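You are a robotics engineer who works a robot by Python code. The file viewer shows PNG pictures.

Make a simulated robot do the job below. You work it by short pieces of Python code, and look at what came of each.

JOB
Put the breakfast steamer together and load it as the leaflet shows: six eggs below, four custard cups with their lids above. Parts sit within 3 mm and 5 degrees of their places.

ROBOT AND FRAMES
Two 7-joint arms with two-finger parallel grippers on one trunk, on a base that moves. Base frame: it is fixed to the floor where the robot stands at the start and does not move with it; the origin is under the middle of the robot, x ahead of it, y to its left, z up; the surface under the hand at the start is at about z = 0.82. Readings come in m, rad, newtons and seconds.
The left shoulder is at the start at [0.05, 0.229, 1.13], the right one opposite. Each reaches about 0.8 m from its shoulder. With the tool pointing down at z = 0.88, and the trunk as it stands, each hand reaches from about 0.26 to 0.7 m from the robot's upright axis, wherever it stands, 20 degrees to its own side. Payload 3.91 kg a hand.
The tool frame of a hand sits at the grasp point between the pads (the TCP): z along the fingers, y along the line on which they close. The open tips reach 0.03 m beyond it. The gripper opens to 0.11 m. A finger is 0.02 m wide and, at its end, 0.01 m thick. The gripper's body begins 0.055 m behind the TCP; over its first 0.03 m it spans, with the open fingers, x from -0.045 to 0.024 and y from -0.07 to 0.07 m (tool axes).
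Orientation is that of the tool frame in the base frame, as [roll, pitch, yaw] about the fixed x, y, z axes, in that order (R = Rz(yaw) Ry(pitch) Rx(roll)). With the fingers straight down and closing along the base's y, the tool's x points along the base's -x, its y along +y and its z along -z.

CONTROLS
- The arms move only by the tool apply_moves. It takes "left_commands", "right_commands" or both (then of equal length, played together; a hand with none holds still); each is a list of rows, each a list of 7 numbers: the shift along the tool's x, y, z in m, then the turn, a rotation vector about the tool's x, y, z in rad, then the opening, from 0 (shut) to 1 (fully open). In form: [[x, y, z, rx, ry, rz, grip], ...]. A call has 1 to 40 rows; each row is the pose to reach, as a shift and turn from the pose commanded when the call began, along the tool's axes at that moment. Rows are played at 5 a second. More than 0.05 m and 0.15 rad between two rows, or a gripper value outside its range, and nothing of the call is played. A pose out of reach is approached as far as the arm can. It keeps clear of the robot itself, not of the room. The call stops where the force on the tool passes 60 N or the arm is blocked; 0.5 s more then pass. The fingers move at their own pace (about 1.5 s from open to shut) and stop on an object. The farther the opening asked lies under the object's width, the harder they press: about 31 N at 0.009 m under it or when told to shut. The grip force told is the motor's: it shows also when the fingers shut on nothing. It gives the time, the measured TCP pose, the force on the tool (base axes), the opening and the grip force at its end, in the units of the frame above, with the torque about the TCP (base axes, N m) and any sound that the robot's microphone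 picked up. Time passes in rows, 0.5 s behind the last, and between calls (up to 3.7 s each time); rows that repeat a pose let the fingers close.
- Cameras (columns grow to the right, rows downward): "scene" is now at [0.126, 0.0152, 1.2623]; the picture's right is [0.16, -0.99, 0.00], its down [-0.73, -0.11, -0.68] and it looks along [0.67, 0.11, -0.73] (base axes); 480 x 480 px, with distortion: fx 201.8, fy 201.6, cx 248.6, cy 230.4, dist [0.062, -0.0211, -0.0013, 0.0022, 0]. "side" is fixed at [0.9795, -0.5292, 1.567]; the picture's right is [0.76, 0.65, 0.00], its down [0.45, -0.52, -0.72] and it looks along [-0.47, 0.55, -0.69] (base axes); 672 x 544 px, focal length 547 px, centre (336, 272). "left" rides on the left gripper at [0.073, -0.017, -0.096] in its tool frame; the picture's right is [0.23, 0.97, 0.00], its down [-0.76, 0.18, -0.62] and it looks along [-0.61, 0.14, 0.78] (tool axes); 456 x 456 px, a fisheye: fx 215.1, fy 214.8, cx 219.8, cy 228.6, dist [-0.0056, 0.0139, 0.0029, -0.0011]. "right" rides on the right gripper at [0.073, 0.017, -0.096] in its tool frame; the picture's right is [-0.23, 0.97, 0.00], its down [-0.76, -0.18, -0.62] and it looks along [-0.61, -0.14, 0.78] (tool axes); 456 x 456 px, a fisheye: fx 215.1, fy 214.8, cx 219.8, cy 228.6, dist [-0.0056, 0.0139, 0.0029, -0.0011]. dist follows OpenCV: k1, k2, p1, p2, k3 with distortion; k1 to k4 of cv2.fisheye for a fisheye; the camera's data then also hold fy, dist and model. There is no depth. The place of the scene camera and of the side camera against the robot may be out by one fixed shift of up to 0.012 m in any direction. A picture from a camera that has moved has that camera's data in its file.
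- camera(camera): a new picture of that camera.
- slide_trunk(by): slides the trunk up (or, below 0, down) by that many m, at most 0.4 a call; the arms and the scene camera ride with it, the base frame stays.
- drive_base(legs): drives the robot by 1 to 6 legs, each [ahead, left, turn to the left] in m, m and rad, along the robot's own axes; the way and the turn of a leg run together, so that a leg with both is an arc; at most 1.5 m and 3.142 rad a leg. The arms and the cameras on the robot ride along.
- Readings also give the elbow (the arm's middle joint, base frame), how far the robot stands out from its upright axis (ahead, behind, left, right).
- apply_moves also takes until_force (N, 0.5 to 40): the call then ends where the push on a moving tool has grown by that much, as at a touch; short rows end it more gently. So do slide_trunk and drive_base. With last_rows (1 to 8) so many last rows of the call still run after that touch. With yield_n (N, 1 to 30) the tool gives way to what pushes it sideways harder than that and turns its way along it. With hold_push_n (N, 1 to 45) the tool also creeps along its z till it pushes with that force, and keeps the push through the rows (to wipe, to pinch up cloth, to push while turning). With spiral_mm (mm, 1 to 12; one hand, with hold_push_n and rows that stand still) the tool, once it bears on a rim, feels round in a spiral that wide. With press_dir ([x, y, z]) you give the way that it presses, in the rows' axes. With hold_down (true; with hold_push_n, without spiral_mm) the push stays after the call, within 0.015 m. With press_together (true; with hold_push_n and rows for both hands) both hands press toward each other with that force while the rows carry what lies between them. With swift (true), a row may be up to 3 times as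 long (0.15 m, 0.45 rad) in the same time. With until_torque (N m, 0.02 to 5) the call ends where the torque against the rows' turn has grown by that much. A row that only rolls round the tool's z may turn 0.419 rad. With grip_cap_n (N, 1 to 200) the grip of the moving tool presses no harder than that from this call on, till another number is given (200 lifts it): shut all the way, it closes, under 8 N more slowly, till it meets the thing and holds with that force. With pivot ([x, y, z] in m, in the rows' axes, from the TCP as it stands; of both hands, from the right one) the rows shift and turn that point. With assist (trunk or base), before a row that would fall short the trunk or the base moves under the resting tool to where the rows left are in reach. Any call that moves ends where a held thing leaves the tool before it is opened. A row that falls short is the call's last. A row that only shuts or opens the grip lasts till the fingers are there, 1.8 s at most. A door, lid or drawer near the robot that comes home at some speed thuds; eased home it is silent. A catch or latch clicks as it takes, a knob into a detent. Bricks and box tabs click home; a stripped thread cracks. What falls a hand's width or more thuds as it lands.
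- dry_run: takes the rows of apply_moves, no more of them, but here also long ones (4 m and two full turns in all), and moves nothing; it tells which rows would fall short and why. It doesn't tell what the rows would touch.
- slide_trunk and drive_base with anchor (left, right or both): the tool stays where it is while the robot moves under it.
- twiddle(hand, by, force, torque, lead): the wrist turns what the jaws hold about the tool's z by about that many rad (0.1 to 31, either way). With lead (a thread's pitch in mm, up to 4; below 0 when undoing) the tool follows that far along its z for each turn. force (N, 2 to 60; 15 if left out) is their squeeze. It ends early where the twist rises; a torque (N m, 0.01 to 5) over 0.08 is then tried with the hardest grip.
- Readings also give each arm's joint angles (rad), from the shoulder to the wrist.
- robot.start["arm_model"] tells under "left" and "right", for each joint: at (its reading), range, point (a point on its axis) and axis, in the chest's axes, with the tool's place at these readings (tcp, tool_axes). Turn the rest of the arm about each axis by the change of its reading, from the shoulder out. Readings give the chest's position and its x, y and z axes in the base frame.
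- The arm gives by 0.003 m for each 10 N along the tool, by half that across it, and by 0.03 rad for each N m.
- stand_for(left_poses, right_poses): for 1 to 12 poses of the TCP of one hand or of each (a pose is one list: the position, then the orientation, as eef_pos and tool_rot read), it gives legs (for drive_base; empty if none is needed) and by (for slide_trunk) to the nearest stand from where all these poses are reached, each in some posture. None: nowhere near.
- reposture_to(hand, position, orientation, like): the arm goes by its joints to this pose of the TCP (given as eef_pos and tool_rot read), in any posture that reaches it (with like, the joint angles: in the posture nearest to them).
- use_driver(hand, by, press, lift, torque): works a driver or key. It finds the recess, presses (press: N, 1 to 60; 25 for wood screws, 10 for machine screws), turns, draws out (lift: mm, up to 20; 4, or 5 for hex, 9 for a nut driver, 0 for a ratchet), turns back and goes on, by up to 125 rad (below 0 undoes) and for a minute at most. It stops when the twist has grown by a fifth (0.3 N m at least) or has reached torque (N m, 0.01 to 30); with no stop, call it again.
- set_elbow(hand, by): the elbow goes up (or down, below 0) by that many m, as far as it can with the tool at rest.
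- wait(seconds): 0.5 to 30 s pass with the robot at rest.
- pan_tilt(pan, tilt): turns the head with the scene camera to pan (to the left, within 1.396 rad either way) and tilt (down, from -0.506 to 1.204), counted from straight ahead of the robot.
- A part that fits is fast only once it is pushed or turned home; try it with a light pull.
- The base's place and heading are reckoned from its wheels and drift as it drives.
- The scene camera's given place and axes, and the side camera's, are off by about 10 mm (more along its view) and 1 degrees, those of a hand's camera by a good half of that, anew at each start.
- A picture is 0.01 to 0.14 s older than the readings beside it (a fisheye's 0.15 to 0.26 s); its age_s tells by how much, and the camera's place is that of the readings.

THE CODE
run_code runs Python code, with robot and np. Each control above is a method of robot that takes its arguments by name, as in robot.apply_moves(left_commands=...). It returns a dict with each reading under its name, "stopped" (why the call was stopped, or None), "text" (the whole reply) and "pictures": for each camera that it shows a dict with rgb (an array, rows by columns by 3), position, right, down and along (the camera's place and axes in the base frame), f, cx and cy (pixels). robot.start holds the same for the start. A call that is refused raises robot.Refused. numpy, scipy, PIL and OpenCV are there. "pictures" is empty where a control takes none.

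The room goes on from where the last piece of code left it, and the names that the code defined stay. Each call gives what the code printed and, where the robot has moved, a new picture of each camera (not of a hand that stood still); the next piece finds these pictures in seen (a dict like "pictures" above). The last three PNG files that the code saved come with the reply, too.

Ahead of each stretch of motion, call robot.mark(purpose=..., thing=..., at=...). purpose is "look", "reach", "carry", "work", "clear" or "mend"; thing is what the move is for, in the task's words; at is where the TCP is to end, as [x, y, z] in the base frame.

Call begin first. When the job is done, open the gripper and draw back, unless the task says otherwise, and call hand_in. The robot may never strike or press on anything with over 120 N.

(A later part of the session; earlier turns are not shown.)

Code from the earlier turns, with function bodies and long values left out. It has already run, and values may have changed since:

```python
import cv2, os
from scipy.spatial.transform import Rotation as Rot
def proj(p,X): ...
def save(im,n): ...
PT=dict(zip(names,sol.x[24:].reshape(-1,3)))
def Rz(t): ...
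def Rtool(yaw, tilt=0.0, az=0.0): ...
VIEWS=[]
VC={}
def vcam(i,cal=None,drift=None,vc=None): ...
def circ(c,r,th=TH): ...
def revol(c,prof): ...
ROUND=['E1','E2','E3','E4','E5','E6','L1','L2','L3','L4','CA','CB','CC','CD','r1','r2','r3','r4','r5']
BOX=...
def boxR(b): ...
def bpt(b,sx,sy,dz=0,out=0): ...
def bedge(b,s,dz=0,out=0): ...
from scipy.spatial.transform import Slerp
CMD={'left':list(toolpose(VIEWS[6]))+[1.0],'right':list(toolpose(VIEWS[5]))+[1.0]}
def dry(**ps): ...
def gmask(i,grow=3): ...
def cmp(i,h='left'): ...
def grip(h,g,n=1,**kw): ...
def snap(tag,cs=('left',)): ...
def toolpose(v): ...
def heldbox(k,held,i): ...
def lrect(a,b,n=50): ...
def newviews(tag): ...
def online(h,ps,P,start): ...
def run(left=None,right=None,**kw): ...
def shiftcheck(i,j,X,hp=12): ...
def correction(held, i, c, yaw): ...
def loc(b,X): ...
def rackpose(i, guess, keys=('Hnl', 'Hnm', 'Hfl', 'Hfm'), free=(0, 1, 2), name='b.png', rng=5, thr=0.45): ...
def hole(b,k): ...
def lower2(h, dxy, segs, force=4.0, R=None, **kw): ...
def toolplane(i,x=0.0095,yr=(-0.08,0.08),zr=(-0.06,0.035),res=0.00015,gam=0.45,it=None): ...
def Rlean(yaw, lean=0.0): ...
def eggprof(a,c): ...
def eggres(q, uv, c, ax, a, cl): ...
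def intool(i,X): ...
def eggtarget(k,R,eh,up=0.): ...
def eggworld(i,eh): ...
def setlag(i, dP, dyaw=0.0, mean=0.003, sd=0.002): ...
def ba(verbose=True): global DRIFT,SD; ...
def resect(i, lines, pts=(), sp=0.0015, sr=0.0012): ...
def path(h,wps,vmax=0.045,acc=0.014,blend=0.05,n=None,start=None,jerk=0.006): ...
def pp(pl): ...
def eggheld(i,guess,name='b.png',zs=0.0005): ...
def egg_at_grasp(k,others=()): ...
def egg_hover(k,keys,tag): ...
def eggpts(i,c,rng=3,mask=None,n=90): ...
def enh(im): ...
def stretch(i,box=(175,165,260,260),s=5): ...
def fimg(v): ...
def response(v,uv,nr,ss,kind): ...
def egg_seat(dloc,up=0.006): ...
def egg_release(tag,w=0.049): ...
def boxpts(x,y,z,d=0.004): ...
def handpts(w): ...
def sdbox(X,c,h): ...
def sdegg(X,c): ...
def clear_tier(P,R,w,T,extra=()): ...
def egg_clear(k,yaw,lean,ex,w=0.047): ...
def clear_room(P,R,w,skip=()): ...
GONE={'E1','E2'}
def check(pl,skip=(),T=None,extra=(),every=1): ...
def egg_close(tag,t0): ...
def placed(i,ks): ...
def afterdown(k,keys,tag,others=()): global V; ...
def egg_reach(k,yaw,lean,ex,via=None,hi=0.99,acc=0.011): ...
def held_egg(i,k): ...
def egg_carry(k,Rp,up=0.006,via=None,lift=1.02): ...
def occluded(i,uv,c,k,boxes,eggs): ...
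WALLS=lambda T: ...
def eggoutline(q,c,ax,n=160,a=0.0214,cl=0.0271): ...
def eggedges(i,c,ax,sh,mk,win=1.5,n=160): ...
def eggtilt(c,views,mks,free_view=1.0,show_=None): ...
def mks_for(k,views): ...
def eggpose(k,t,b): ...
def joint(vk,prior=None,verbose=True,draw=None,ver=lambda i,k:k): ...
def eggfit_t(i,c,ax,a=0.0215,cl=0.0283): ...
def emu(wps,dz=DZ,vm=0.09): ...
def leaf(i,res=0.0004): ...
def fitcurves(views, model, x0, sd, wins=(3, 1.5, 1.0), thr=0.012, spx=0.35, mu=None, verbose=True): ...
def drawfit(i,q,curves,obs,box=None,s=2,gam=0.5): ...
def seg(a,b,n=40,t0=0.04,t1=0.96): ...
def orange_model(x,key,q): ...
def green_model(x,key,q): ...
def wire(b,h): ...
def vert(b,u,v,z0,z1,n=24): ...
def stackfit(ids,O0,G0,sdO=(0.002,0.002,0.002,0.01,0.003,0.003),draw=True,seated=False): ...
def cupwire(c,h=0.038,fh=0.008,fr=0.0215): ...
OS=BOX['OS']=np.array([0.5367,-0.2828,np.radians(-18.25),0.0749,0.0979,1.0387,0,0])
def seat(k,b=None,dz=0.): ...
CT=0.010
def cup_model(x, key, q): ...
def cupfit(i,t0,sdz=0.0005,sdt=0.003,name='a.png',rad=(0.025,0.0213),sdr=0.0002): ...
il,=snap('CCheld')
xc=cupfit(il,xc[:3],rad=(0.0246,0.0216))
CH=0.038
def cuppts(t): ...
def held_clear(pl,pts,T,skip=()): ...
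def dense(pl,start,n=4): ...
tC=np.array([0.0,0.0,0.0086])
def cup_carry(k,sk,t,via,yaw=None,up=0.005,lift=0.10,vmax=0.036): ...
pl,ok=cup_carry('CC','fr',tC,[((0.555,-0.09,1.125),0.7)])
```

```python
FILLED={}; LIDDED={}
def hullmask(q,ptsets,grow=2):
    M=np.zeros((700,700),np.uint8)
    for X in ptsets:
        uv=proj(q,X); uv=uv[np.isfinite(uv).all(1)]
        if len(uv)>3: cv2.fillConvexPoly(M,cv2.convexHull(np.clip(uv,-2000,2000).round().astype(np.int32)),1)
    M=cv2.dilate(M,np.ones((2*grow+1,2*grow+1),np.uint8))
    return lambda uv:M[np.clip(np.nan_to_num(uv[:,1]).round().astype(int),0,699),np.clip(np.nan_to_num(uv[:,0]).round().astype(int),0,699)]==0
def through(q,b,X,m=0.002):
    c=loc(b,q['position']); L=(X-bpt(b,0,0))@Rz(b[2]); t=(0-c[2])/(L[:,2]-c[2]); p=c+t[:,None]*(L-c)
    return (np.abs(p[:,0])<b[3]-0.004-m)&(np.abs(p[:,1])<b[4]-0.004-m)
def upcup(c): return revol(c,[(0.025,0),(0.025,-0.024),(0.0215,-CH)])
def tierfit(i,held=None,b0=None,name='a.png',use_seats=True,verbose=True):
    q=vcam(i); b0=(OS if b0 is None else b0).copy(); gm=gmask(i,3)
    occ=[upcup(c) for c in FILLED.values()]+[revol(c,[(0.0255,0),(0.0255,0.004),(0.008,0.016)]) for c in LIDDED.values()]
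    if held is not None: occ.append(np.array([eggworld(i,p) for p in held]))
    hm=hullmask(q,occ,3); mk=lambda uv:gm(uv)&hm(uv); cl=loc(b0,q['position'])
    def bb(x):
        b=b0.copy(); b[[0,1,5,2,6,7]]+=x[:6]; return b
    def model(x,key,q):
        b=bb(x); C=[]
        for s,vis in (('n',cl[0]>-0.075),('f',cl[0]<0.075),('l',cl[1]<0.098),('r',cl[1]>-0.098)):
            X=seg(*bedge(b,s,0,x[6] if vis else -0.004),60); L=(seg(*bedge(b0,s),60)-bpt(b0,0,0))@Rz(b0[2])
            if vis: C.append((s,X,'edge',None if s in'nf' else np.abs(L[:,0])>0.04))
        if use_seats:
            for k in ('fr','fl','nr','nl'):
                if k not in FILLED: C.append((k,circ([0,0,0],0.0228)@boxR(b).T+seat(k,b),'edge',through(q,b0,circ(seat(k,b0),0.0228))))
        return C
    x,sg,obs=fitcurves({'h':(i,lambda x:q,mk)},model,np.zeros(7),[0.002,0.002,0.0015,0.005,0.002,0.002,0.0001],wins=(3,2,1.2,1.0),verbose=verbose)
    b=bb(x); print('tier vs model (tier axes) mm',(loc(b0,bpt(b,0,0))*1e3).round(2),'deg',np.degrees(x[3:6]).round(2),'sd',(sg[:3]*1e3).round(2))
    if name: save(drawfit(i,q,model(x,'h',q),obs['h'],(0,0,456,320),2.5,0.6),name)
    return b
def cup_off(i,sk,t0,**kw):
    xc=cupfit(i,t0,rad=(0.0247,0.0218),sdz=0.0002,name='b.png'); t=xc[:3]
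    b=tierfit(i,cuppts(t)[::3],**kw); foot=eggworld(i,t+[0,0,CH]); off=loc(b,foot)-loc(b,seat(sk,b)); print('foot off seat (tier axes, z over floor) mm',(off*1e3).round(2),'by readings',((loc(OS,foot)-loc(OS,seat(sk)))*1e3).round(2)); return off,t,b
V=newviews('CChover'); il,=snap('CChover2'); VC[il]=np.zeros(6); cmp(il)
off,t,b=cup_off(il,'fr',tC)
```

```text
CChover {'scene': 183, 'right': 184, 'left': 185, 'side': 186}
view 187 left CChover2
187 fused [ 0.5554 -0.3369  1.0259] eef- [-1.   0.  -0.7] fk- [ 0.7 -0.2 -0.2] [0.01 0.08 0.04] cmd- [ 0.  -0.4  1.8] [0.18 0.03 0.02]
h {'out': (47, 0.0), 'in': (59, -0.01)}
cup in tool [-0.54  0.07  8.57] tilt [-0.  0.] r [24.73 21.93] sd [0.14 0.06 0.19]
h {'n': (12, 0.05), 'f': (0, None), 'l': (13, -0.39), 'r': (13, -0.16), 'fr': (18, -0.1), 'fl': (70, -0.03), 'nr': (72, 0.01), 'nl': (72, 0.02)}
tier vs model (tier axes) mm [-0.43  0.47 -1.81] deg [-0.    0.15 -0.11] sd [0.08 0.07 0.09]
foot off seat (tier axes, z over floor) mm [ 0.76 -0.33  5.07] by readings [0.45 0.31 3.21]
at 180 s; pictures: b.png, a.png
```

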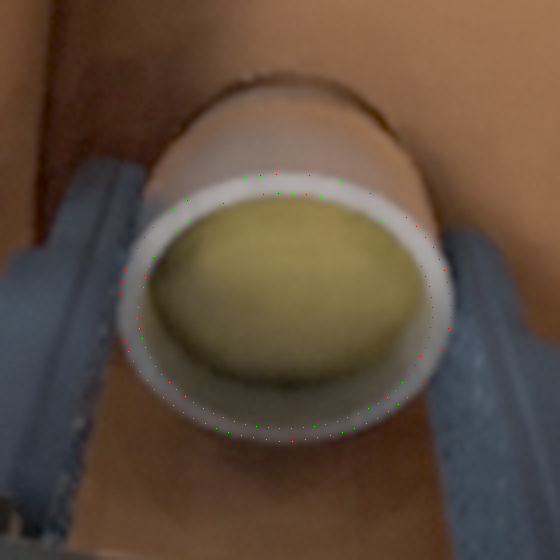

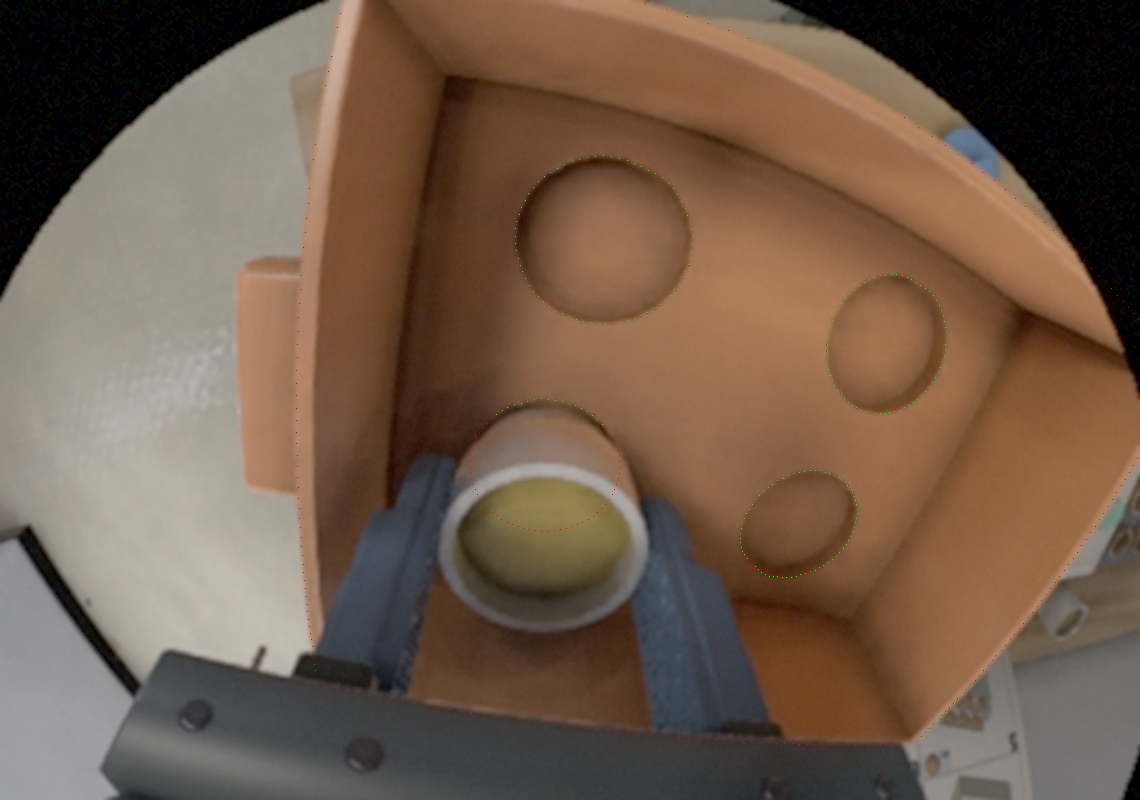

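```python
def cup_seat(i,off,depth=0.006,force=3.0,thing='custard cup'):
    P,R=toolpose(VIEWS[i]); rel=CMD['left'][0]-P
    d=-(Rz(OS[2])@[off[0],off[1],0])[:2]-0.4*rel[:2]; tot=off[2]+depth
    print('shift mm',(d*1e3).round(2),'down',round(tot*1e3,1))
    robot.mark(purpose='carry',thing=thing,at=(CMD['left'][0]+[d[0],d[1],-tot]).tolist())
    return lower2('left',d,[(max(off[2]-0.001,0.002),0.0015),(tot+0.005,0.0015)],force=force)
r=cup_seat(il,off)
V=newviews('CCdown'); il,=snap('CCdown2'); VC[il]=np.zeros(6); cmp(il)
off,t,b=cup_off(il,'fr',tC)
```

```text
shift mm [-0.63  0.71] down 11.1
t 182.4 left 11 rows at [ 0.5551 -0.3361  1.0165] err mm [0.3 0.5 0. ] deg [-0.1  -0.03 -0.06] F [-0.3, -0.4, -0.4] T [0.0, 0.03, 0.01] w 0.0493 10.6 q [1.529, -0.054, -1.751, 1.143, 1.606, -1.391, 1.323] elb [0.556, -0.0404, 1.2589] chest 1.2757
STOPPED stopped in row 9 (left hand): the force on the tool changed by as much as was asked; the commanded pose now lies on the row's line, as far along as the tool got
CCdown {'scene': 188, 'right': 189, 'left': 190, 'side': 191}
view 192 left CCdown2
192 fused [ 0.5556 -0.3358  1.0166] eef- [-0.5 -0.3 -0.1] fk- [ 0.4  0.  -0.1] [0.05 0.   0.06] cmd- [-0.7 -0.8 -0.1] [0.09 0.04 0.07]
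h {'out': (47, 0.0), 'in': (59, 0.01)}
cup in tool [-0.56  0.03  8.56] tilt [0. 0.] r [24.77 21.92] sd [0.15 0.06 0.19]
h {'n': (0, None), 'f': (0, None), 'l': (11, -0.41), 'r': (12, -0.16), 'fr': (0, None), 'fl': (69, -0.01), 'nr': (69, 0.02), 'nl': (72, -0.05)}
tier vs model (tier axes) mm [ 0.59  0.76 -0.56] deg [-0.09  0.2  -0.13] sd [0.09 0.1  0.09]
foot off seat (tier axes, z over floor) mm [-0.41  0.51 -5.44] by readings [ 0.25  1.44 -6.08]
at 182 s; pictures: scene, left, side, b.png, a.png
```

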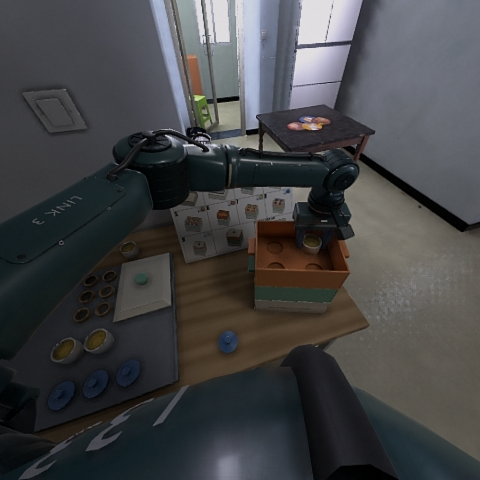

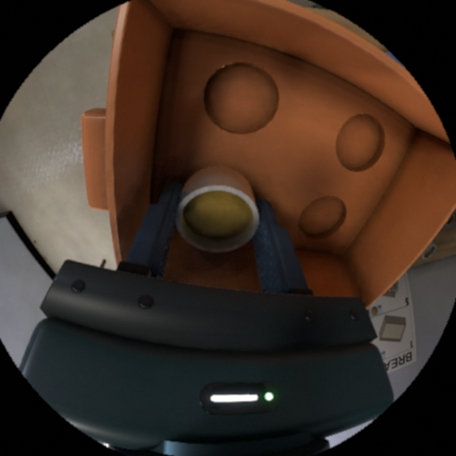

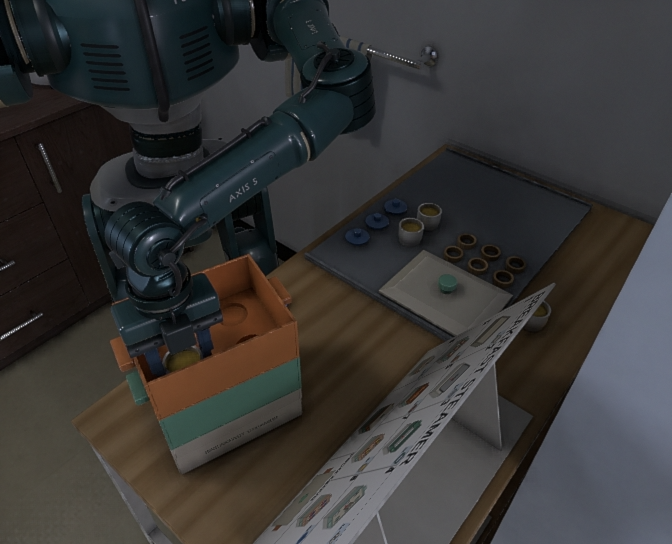

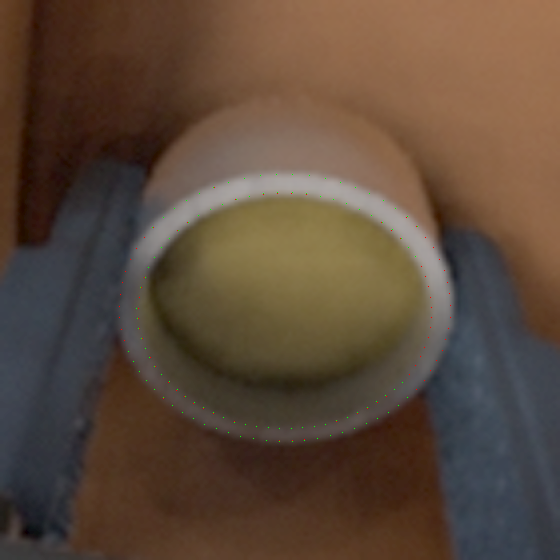

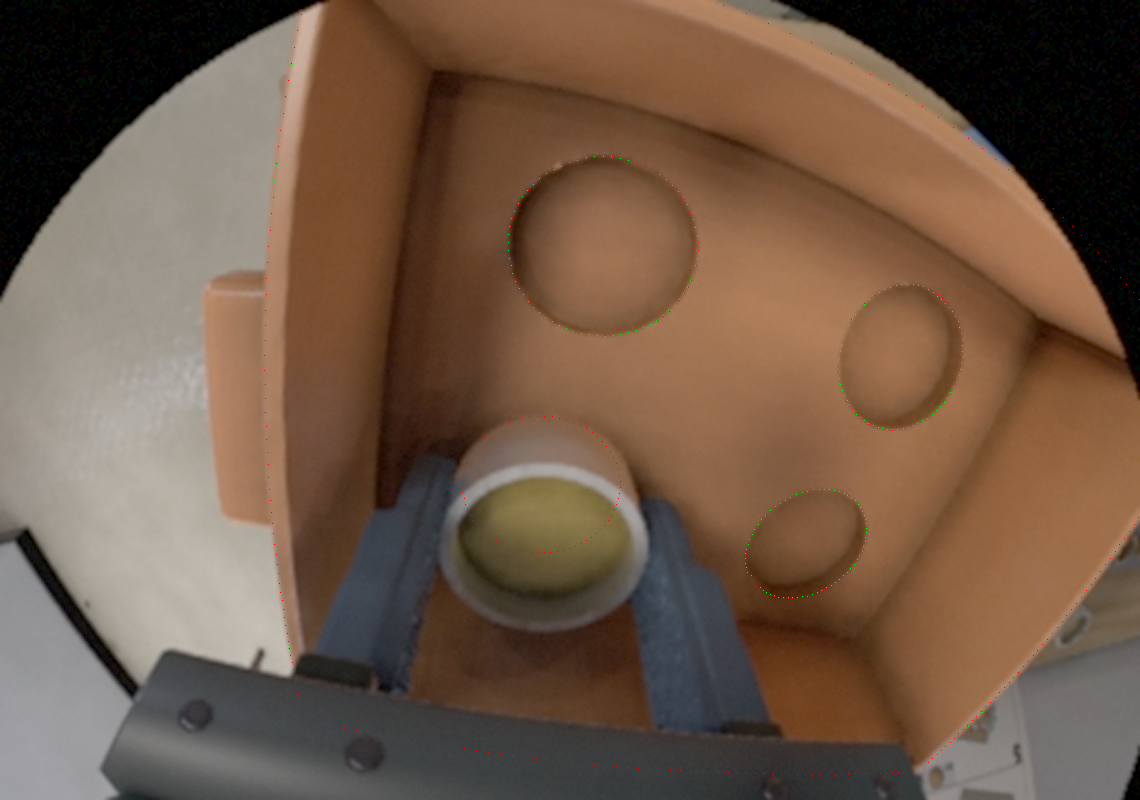

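```python
def cup_release(sk,tag,t,w=0.058):
    robot.mark(purpose='clear',thing='custard cup',at=(CMD['left'][0]+[0,0,0.07]).tolist())
    r=grip('left',w/0.11); i,=snap(tag); VC[i]=np.zeros(6); cmp(i)
    xc=cupfit(i,t,rad=(0.0247,0.0218),sdz=0.0006,sdt=0.02,sdr=0.0001,name='b.png'); b=tierfit(i,cuppts(xc[:3])[::3],name=None,verbose=False)
    c=eggworld(i,xc[:3]); o=loc(b,c)-loc(b,seat(sk,b)); print('rim centre off seat mm',(o*1e3).round(2)); FILLED[sk]=seat(sk)+Rz(OS[2])@o; return i
def reach(Pg,Rg,g,via,ztop=1.10,above=0.09,skip=(),blend_end=0.045):
    P0_,R0_,g0=CMD['left']; sl=Slerp([0,1],Rot.from_matrix([R0_,Rg]))
    wps=[(np.r_[P0_[:2],ztop+0.012],R0_,g0)]+[(np.array(v[0]),sl(v[1]).as_matrix(),g0+(g-g0)*v[1]) for v in via]+[(Pg+[0,0,above],Rg,g),(Pg,Rg,g)]
    pl=path('left',wps,blend=[0.035]+[0.1]*len(via)+[blend_end],jerk=0.003); check(dense(pl,CMD['left'],3),T=OS,skip=skip); rr=dry(left=pl); return pl,rr['text'].startswith('every row')
i=cup_release('fr','CCrel',t)
PT['CB']
pl,ok=reach(PT['CB']+[0,0,CT],Rtool(-50),0.6,[((0.56,-0.08,1.095),0.35)]); pp(pl)
```

```text
t 182.9 left 1 rows at [ 0.5552 -0.336   1.0165] err mm [0.4 0.6 0. ] deg [-0.1  -0.03 -0.06] F [0.2, 0.0, 0.4] T [0.0, -0.02, 0.01] w 0.0584 0.1 q [1.529, -0.054, -1.751, 1.143, 1.606, -1.391, 1.323] elb [0.556, -0.0404, 1.2589] chest 1.2757
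['left_mean force: [0.23, -0.09, 0.23]']
view 193 left CCrel
193 fused [ 0.5556 -0.3357  1.0165] eef- [-0.4 -0.3 -0. ] fk- [ 0.4 -0.1 -0.1] [ 0.05 -0.    0.06] cmd- [-0.8 -0.9 -0. ] [0.09 0.03 0.07]
h {'out': (62, 0.0), 'in': (65, -0.0)}
cup in tool [-0.33 -0.01  8.19] tilt [-0.1  0.2] r [24.7  21.85] sd [0.23 0.06 0.33]
tier vs model (tier axes) mm [ 0.68  0.82 -0.62] deg [-0.02  0.25 -0.08] sd [0.09 0.1  0.09]
rim centre off seat mm [-0.78  0.46 33.02]
clear mm {'tier_r': (6, 0), 'CB': (7, 55), 'CA': (17, 59), 'L2': (23, 65), 'tier_f': (27, 0), 'table': (28, 65), 'tier_l': (29, 23)}
dry {'left': 22} every row is in reach
[[  0.555  -0.337   1.024 -18.25    0.527]
 [  0.555  -0.337   1.045 -18.25    0.527]
 [  0.555  -0.337   1.079 -18.25    0.527]
 [  0.555  -0.309   1.107 -19.468   0.53 ]
 [  0.556  -0.265   1.107 -21.332   0.534]
 [  0.557  -0.222   1.104 -23.232   0.539]
 [  0.558  -0.178   1.101 -25.155   0.543]
 [  0.558  -0.134   1.096 -27.419   0.548]
 [  0.556  -0.091   1.088 -29.558   0.553]
 [  0.554  -0.048   1.076 -32.298   0.559]
 [  0.55   -0.007   1.063 -34.853   0.565]
 [  0.546   0.034   1.048 -37.25    0.571]
 [  0.541   0.075   1.031 -39.713   0.576]
 [  0.536   0.115   1.015 -42.415   0.583]
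 [  0.531   0.156   0.998 -45.118   0.589]
 [  0.527   0.195   0.979 -47.66    0.595]
 [  0.523   0.224   0.947 -50.      0.6  ]
 [  0.522   0.229   0.916 -50.      0.6  ]
 [  0.522   0.229   0.895 -50.      0.6  ]
 [  0.522   0.229   0.884 -50.      0.6  ]
 [  0.522   0.229   0.879 -50.      0.6  ]
 [  0.522   0.229   0.878 -50.      0.6  ]]
at 183 s; pictures: scene, left, side, b.png
```

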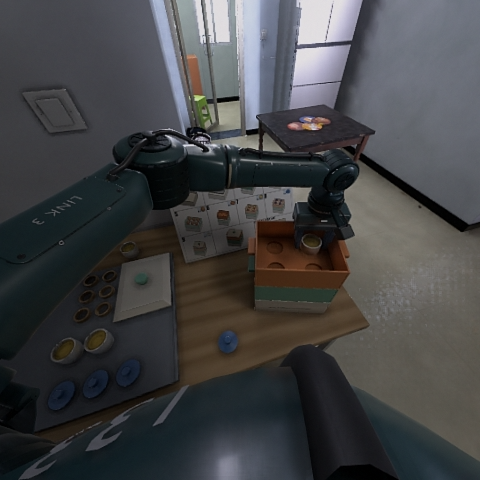

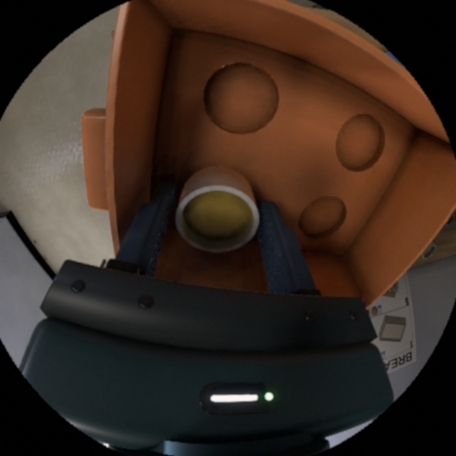

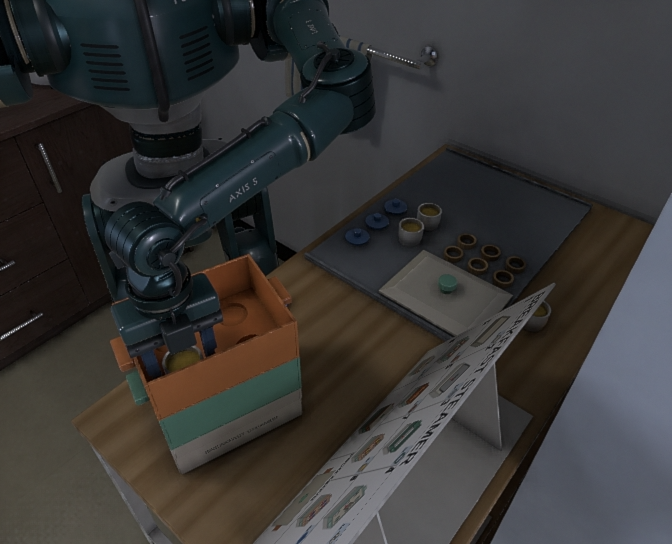

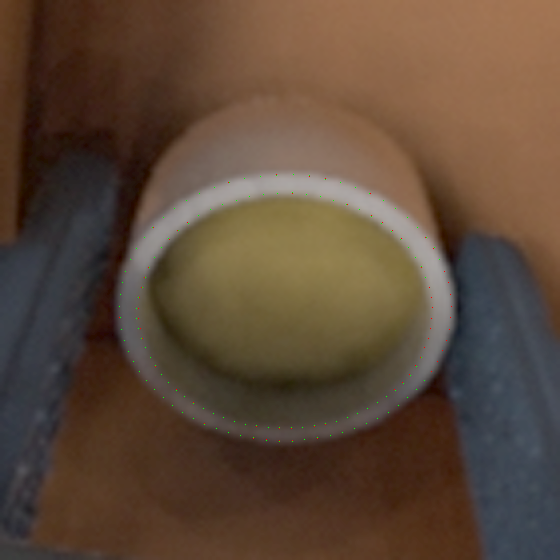

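```python
assert ok
robot.mark(purpose='reach',thing='custard cup',at=pl[-1][0].tolist())
r=run(left=pl)
V=newviews('CBgrasp'); il,=snap('CBgrasp2'); VC[il]=np.zeros(6); cmp(il); print(intool(il,PT['CB'])*1e3); iCBg=il
xc=cupfit(il,intool(il,PT['CB']),rad=(0.0247,0.0218))
```

```text
t 187.5 left 22 rows at [0.522  0.2295 0.8786] err mm [-0.4  0.7  0.5] deg [-0.31 -0.07 -0.05] F [0.1, -0.2, 0.3] T [0.04, -0.01, -0.01] w 0.0663 0.1 q [1.33, 1.707, -2.189, 2.149, 1.038, -0.857, 0.201] elb [0.4027, 0.4201, 1.2711] chest 1.2763
CBgrasp {'scene': 194, 'right': 195, 'left': 196, 'side': 197}
view 198 left CBgrasp2
198 fused [0.5227 0.2293 0.8787] eef- [-0.7  0.2 -0.1] fk- [ 0.1 -0.8 -0.4] [-0.01 -0.03 -0.06] cmd- [-0.3 -0.5 -0.7] [0.27 0.14 0.09]
[-0.1783 -0.556  10.6542]
h {'out': (67, 0.04), 'in': (71, -0.0)}
cup in tool [-0.33 -0.78 11.04] tilt [0.  0.1] r [24.53 21.7 ] sd [0.29 0.07 0.39]
at 187 s; pictures: scene, left, side, a.png
```

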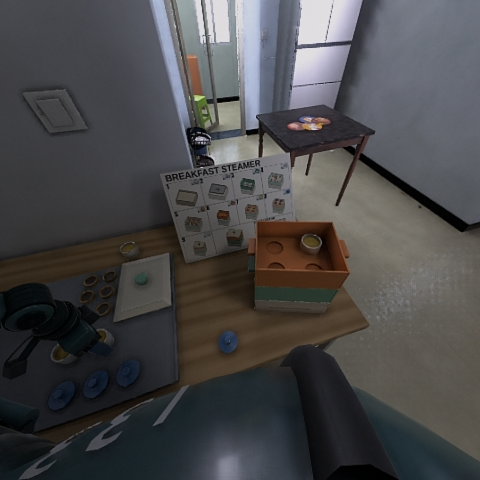

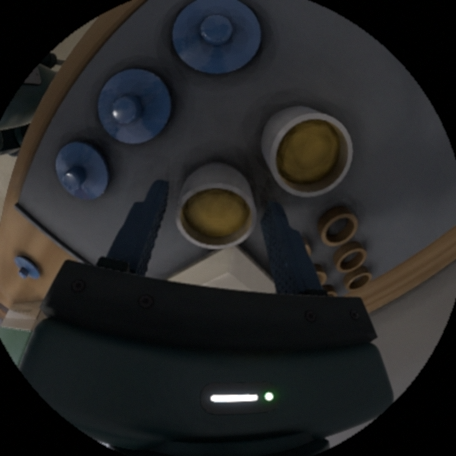

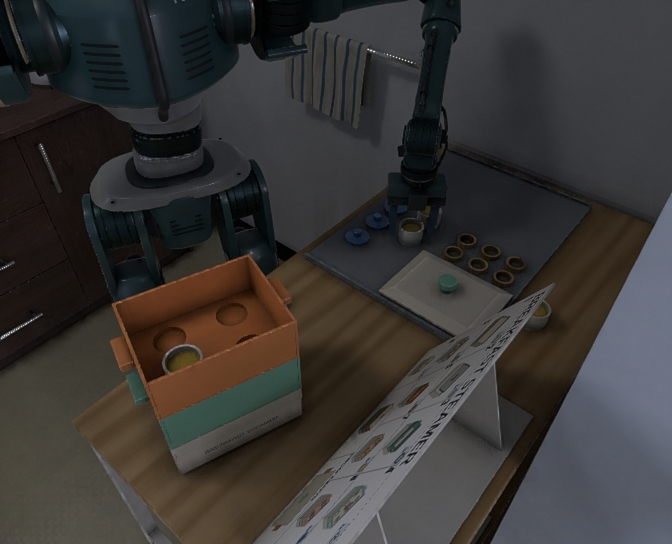

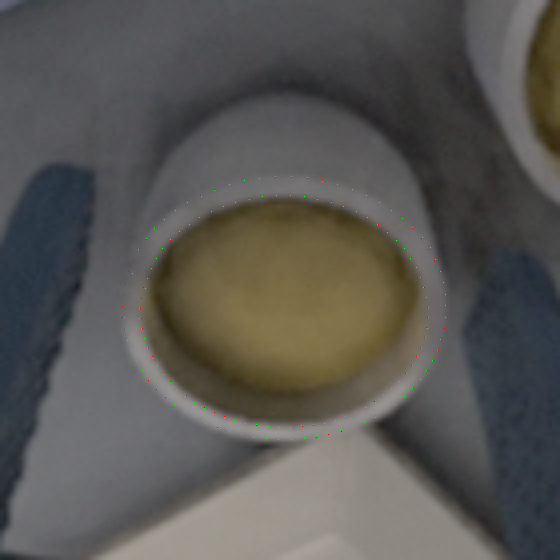

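```python
robot.mark(purpose='reach',thing='custard cup',at=CMD['left'][0].tolist())
r=grip('left',0.0,grip_cap_n=12)
il,=snap('CBheld'); VC[il]=np.zeros(6); cmp(il); iCBh=il
xc=cupfit(il,xc[:3],rad=(0.0247,0.0218)); tC=xc[:3].copy()
OS=BOX['OS']=np.array([0.5372,-0.2824,np.radians(-18.29),0.0749,0.0979,1.0381,0,0])
pl,ok=cup_carry('CB','nr',tC,[((0.555,-0.06,1.12),0.7)]); pp(pl)
```

```text
t 188.9 left 1 rows at [0.5204 0.23   0.879 ] err mm [-2.   1.2  0.9] deg [-0.28 -0.11 -0.05] F [-0.4, 0.2, 1.3] T [0.0, -0.01, 0.03] w 0.0491 12.0 q [1.328, 1.705, -2.189, 2.15, 1.035, -0.859, 0.206] elb [0.4021, 0.415, 1.2686] chest 1.2763
['left_mean force: [0.02, 0.11, 0.06]']
view 199 left CBheld
199 fused [0.5215 0.2295 0.8789] eef- [-1.1  0.5  0.1] fk- [ 0.6 -1.  -0.8] [0.08 0.04 0.01] cmd- [ 0.9 -0.7 -0.8] [0.22 0.14 0.13]
h {'out': (45, 0.0), 'in': (59, 0.0)}
cup in tool [-1.19  0.16 10.69] tilt [ 0. -0.] r [24.78 21.99] sd [0.29 0.08 0.4 ]
held clear mm {'n': (11, 65), 'CA': (18, 0), 'biglid': (21, 0), 'r': (23, 65), 'L2': (35, 0), 'l': (38, 46)}
clear mm {'tier_r': (10, 70), 'CA': (17, 0), 'tier_n': (25, 70), 'L2': (25, 0), 'table': (30, 0), 'L3': (44, 0), 'tier_l': (55, 45)}
dry {'left': 26} every row is in reach
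[[  0.522   0.229   0.884 -50.      0.   ]
 [  0.522   0.229   0.9   -50.      0.   ]
 [  0.522   0.229   0.928 -50.      0.   ]
 [  0.523   0.221   0.961 -50.      0.   ]
 [  0.526   0.198   0.988 -47.624   0.   ]
 [  0.529   0.169   1.007 -45.316   0.   ]
 [  0.533   0.137   1.023 -42.973   0.   ]
 [  0.536   0.106   1.039 -40.547   0.   ]
 [  0.54    0.074   1.054 -38.122   0.   ]
 [  0.543   0.043   1.07  -35.697   0.   ]
 [  0.547   0.011   1.085 -33.061   0.   ]
 [  0.547  -0.022   1.097 -30.341   0.   ]
 [  0.545  -0.056   1.107 -27.762   0.   ]
 [  0.542  -0.09    1.115 -26.448   0.   ]
 [  0.536  -0.124   1.121 -25.196   0.   ]
 [  0.529  -0.159   1.125 -24.002   0.   ]
 [  0.52   -0.193   1.128 -22.838   0.   ]
 [  0.511  -0.227   1.13  -21.563   0.   ]
 [  0.502  -0.261   1.132 -20.327   0.   ]
 [  0.494  -0.295   1.126 -18.947   0.   ]
 [  0.489  -0.314   1.099 -18.29    0.   ]
 [  0.488  -0.315   1.067 -18.29    0.   ]
 [  0.488  -0.315   1.046 -18.29    0.   ]
 [  0.488  -0.315   1.035 -18.29    0.   ]
 [  0.488  -0.315   1.03  -18.29    0.   ]
 [  0.488  -0.315   1.029 -18.29    0.   ]]
at 189 s; pictures: scene, left, side, a.png
```

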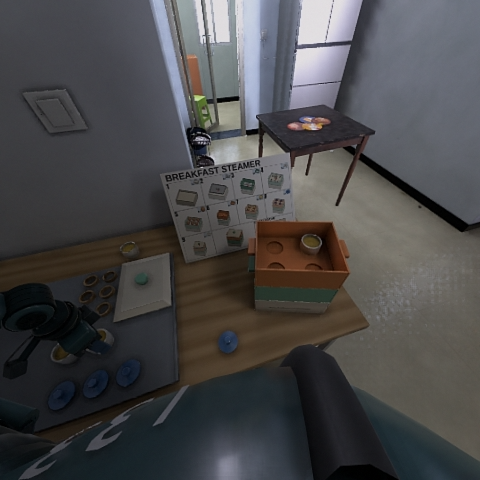

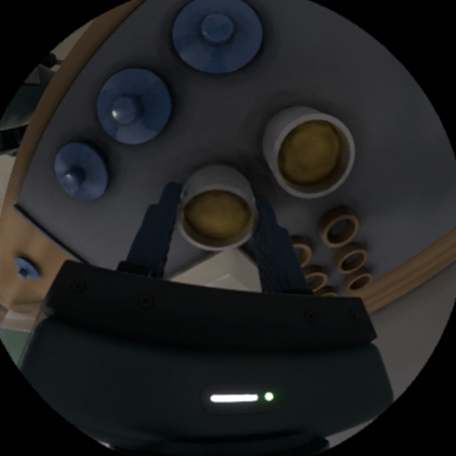

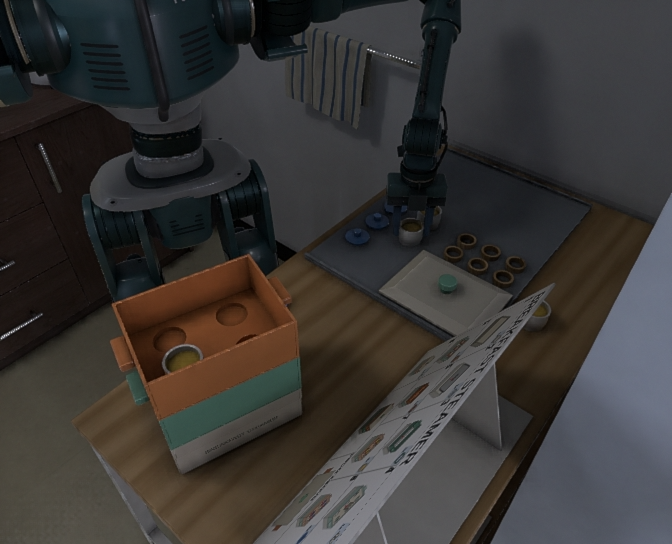

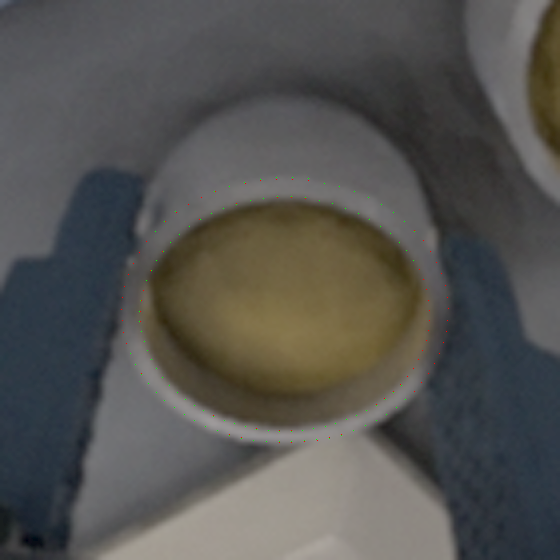

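```python
assert ok
robot.mark(purpose='carry',thing='custard cup',at=pl[-1][0].tolist())
r=run(left=pl); GONE.add('CB')
V=newviews('CBhover'); il=V['left']; VC[il]=np.zeros(6); cmp(il)
off,t,b=cup_off(il,'nr',tC)
```

```text
t 194.4 left 26 rows at [ 0.4893 -0.3151  1.028 ] err mm [ 0.8 -0.3 -1.2] deg [-0.05  0.14 -0.08] F [0.3, 0.5, -1.7] T [0.0, -0.03, -0.06] w 0.0489 11.7 q [1.555, -0.007, -1.726, 1.443, 1.574, -1.412, 1.576] elb [0.5637, -0.028, 1.2644] chest 1.2737
CBhover {'scene': 200, 'right': 201, 'left': 202, 'side': 203}
202 fused [ 0.5051 -0.1158  0.9762] eef- [ -15.8 -199.3   51.8] fk- [ -15.7 -199.3   53. ] [-0.04  0.07 10.55] cmd- [ -16.6 -199.1   53. ] [ 0.13  0.04 10.55]
h {'out': (45, -0.0), 'in': (59, -0.0)}
cup in tool [-1.15  0.15 10.64] tilt [ 0. -0.] r [24.79 21.98] sd [0.15 0.07 0.19]
h {'f': (0, None), 'r': (0, None), 'fl': (0, None), 'nr': (0, None), 'nl': (0, None)}
tier vs model (tier axes) mm [0. 0. 0.] deg [0. 0. 0.] sd [2.  2.  1.5]
foot off seat (tier axes, z over floor) mm [-46.67 193.89 -47.97] by readings [-46.67 193.89 -47.97]
at 194 s; pictures: scene, left, side, b.png, a.png
```

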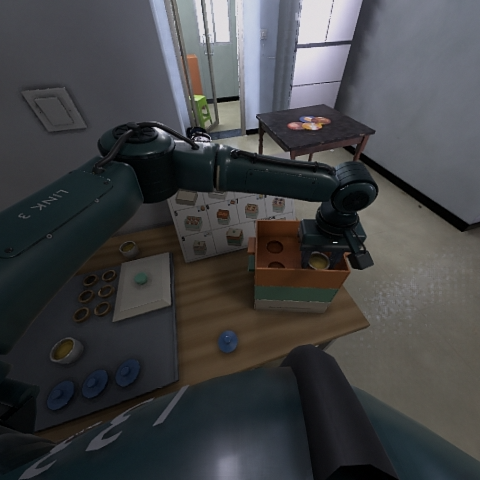

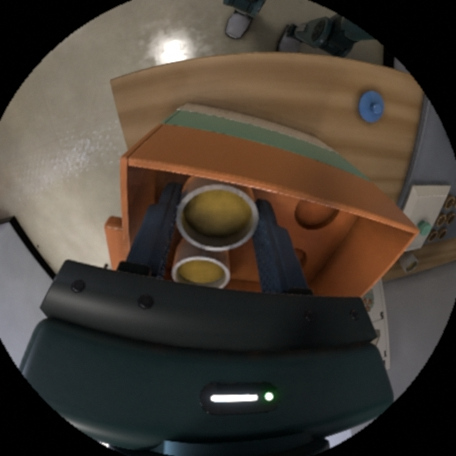

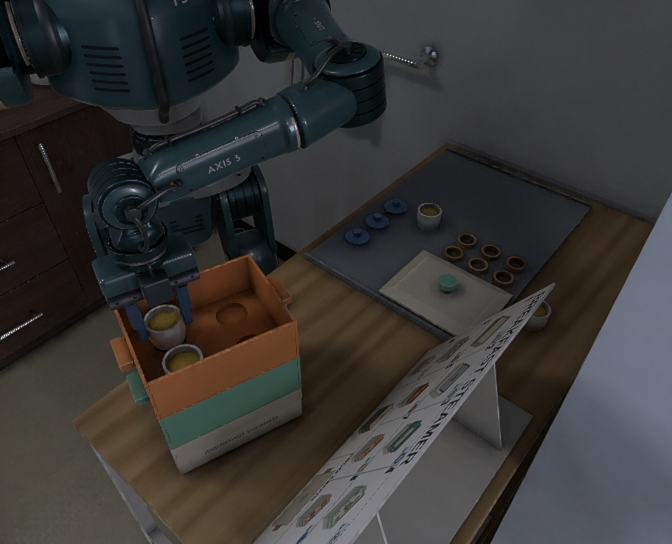

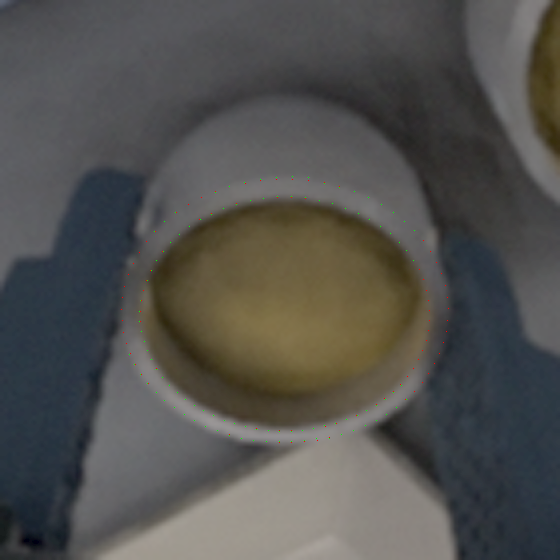

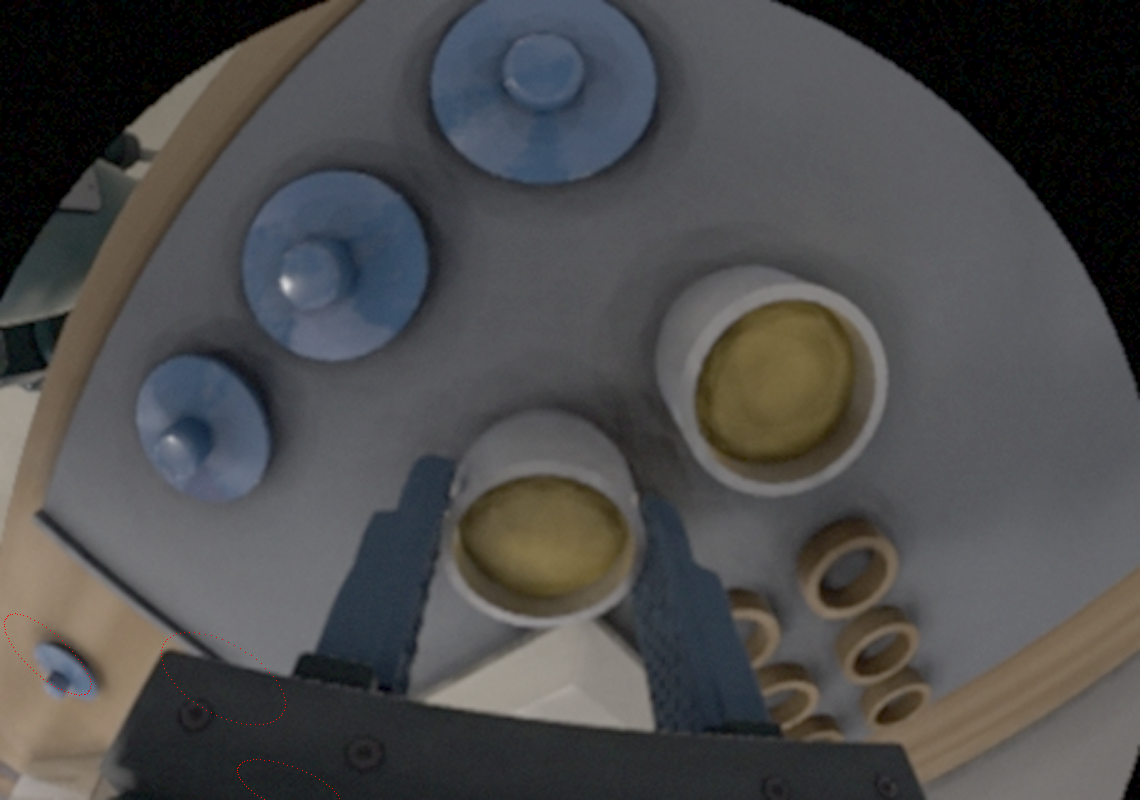

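```python
STALE=set(range(177,181))|set(range(188,192))|set(range(194,198))|set(range(200,204))
def tierfit(i,held=None,b0=None,name='a.png',use_seats=True,verbose=True,skip=()):
    q=vcam(i); b0=(OS if b0 is None else b0).copy(); gm=gmask(i,3)
    lidp=lambda c:revol(c,[(0.0255,0),(0.0255,0.004),(0.008,0.016)])
    heldw=[] if held is None else [np.array([eggworld(i,p) for p in held])]
    occ={k:np.vstack([upcup(c)]+([lidp(LIDDED[k])] if k in LIDDED else [])) for k,c in FILLED.items()}
    hm=hullmask(q,heldw,3); mk=lambda uv:gm(uv)&hm(uv); cl=loc(b0,q['position']); om=hullmask(q,list(occ.values()),3)
    def bb(x):
        b=b0.copy(); b[[0,1,5,2,6,7]]+=x[:6]; return b
    vis={}
    for k in ('fr','fl','nr','nl'):
        X=circ(seat(k,b0),0.0228); vis[k]=through(q,b0,X)&om(proj(q,X))
        if k in FILLED: vis['c'+k]=through(q,b0,circ(FILLED[k],0.025))
    def model(x,key,q):
        b=bb(x); C=[]
        for s,ins in (('n',cl[0]>-0.073),('f',cl[0]<0.073),('l',cl[1]<0.096),('r',cl[1]>-0.096)):
            X=seg(*bedge(b,s,0,x[6] if ins else -0.004),60); L=(seg(*bedge(b0,s),60)-bpt(b0,0,0))@Rz(b0[2])
            C.append((s,X,'edge',None if s in'nf' else np.abs(L[:,0])>0.036))
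        for k in ('fr','fl','nr','nl'):
            if k in skip: continue
            if k not in FILLED:
                if use_seats: C.append((k,circ([0,0,0],0.0228)@boxR(b).T+seat(k,b),'edge',vis[k]))
            elif k not in LIDDED:
                c=bpt(b,0,0)+boxR(b)@loc(OS,FILLED[k]); C+=[('c'+k,circ(c,0.0247)[::2],'edge',vis['c'+k][::2]),('i'+k,circ(c,0.0219)[::2],'edge',vis['c'+k][::2])]
        return C
    x,sg,obs=fitcurves({'h':(i,lambda x:q,mk)},model,np.zeros(7),[0.002,0.002,0.0015,0.005,0.002,0.002,0.0001],wins=(2.5,1.6,1.2,1.0),verbose=verbose,thr=0.008)
    b=bb(x); print('tier vs model (tier axes) mm',(loc(b0,bpt(b,0,0))*1e3).round(2),'deg',np.degrees(x[3:6]).round(2),'sd',(sg[:3]*1e3).round(2))
    if name: save(drawfit(i,q,model(x,'h',q),obs['h'],(0,0,456,320),2.5,0.6),name)
    return b
FILLED['fr']=seat('fr')+Rz(OS[2])@[-0.0005,0.0005,0.0324]
il,=snap('CBhover2'); VC[il]=np.zeros(6); cmp(il)
off,t,b=cup_off(il,'nr',tC)
```

```text
view 204 left CBhover2
204 fused [ 0.4894 -0.3147  1.0289] eef- [-0.1 -0.4 -0.9] fk- [-0.  -0.3  0.3] [-0.07 -0.02  0.04] cmd- [-0.9 -0.1  0.3] [ 0.1  -0.03  0.03]
h {'out': (48, 0.01), 'in': (59, -0.04)}
cup in tool [-1.18  0.16 10.64] tilt [ 0. -0.] r [24.75 22.  ] sd [0.14 0.06 0.19]
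h {'n': (49, 0.0), 'f': (0, None), 'l': (15, -0.13), 'r': (15, 0.05), 'cfr': (18, 0.05), 'ifr': (18, -0.01), 'fl': (8, -0.32), 'nr': (0, None), 'nl': (40, -0.04)}
tier vs model (tier axes) mm [ 0.8   0.3  -0.82] deg [-0.02  0.04  0.22] sd [0.08 0.09 0.12]
foot off seat (tier axes, z over floor) mm [ 0.26 -0.01  5.45] by readings [0.81 0.34 4.73]
at 194 s; pictures: b.png, a.png
```

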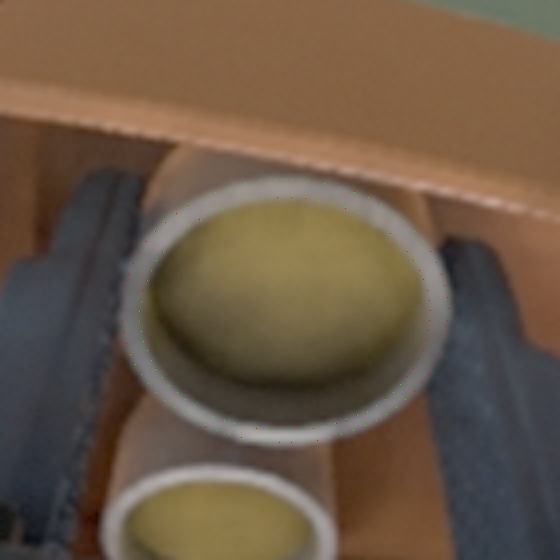

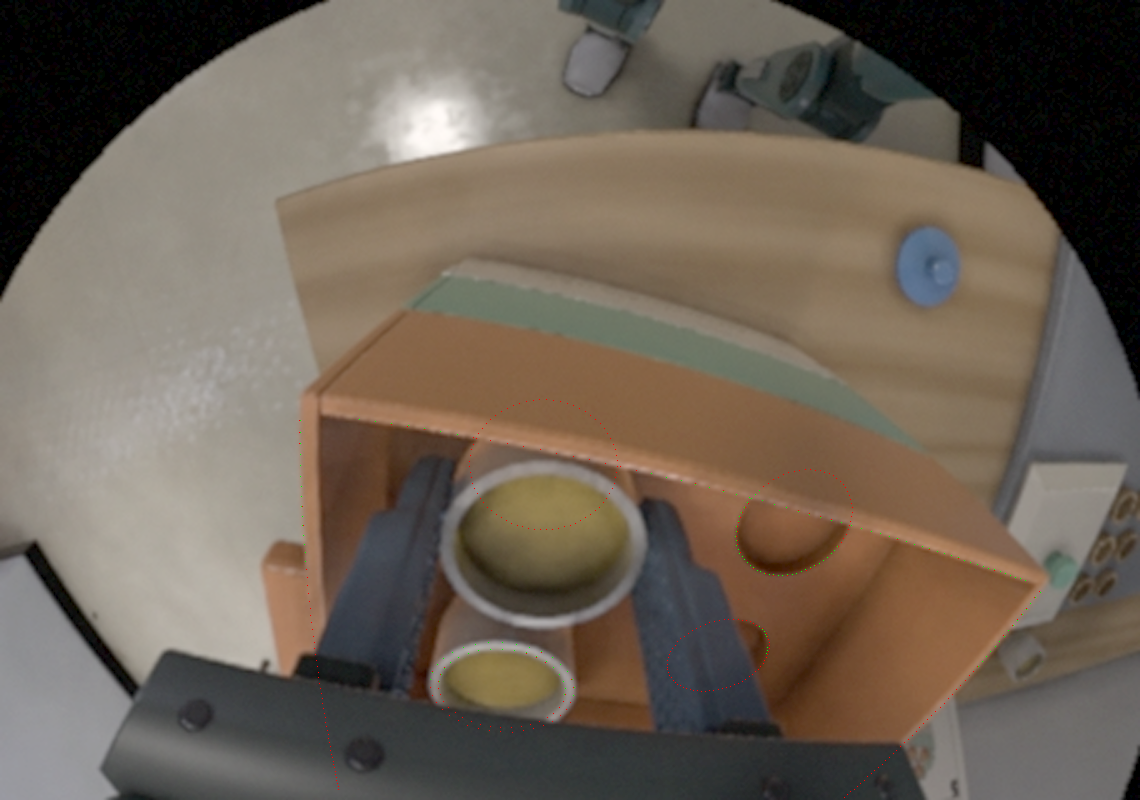

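```python
r=cup_seat(il,off)
il,=snap('CBdown'); VC[il]=np.zeros(6); cmp(il)
off,t,b=cup_off(il,'nr',tC,name=None)
```

```text
shift mm [0.13 0.15] down 11.4
t 196.8 left 11 rows at [ 0.4888 -0.3142  1.0184] err mm [0.2 0.5 0. ] deg [-0.09  0.03 -0.08] F [-0.9, 0.4, 0.7] T [-0.01, -0.05, -0.01] w 0.0489 12.2 q [1.536, -0.007, -1.738, 1.44, 1.557, -1.4, 1.576] elb [0.5633, -0.0264, 1.2601] chest 1.2737
STOPPED stopped in row 9 (left hand): the force on the tool changed by as much as was asked; the commanded pose now lies on the row's line, as far along as the tool got
view 205 left CBdown
205 fused [ 0.489  -0.3138  1.0186] eef- [-0.2 -0.4 -0.2] fk- [ 0.4  0.1 -0. ] [0.01 0.02 0.04] cmd- [-0.4 -0.8 -0.2] [0.07 0.04 0.04]
h {'out': (39, 0.04), 'in': (50, -0.07)}
cup in tool [-1.12  0.15 10.62] tilt [ 0.  -0.1] r [24.85 21.98] sd [0.15 0.07 0.19]
h {'n': (42, -0.03), 'f': (0, None), 'l': (15, -0.1), 'r': (15, -0.01), 'cfr': (11, 0.05), 'ifr': (10, 0.0), 'fl': (9, -0.35), 'nr': (0, None), 'nl': (33, 0.05)}
tier vs model (tier axes) mm [0.07 0.09 0.63] deg [-0.03  0.09  0.19] sd [0.08 0.11 0.11]
foot off seat (tier axes, z over floor) mm [ 0.33  0.85 -6.23] by readings [ 0.17  1.06 -5.56]
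at 197 s; pictures: scene, left, side, b.png
```

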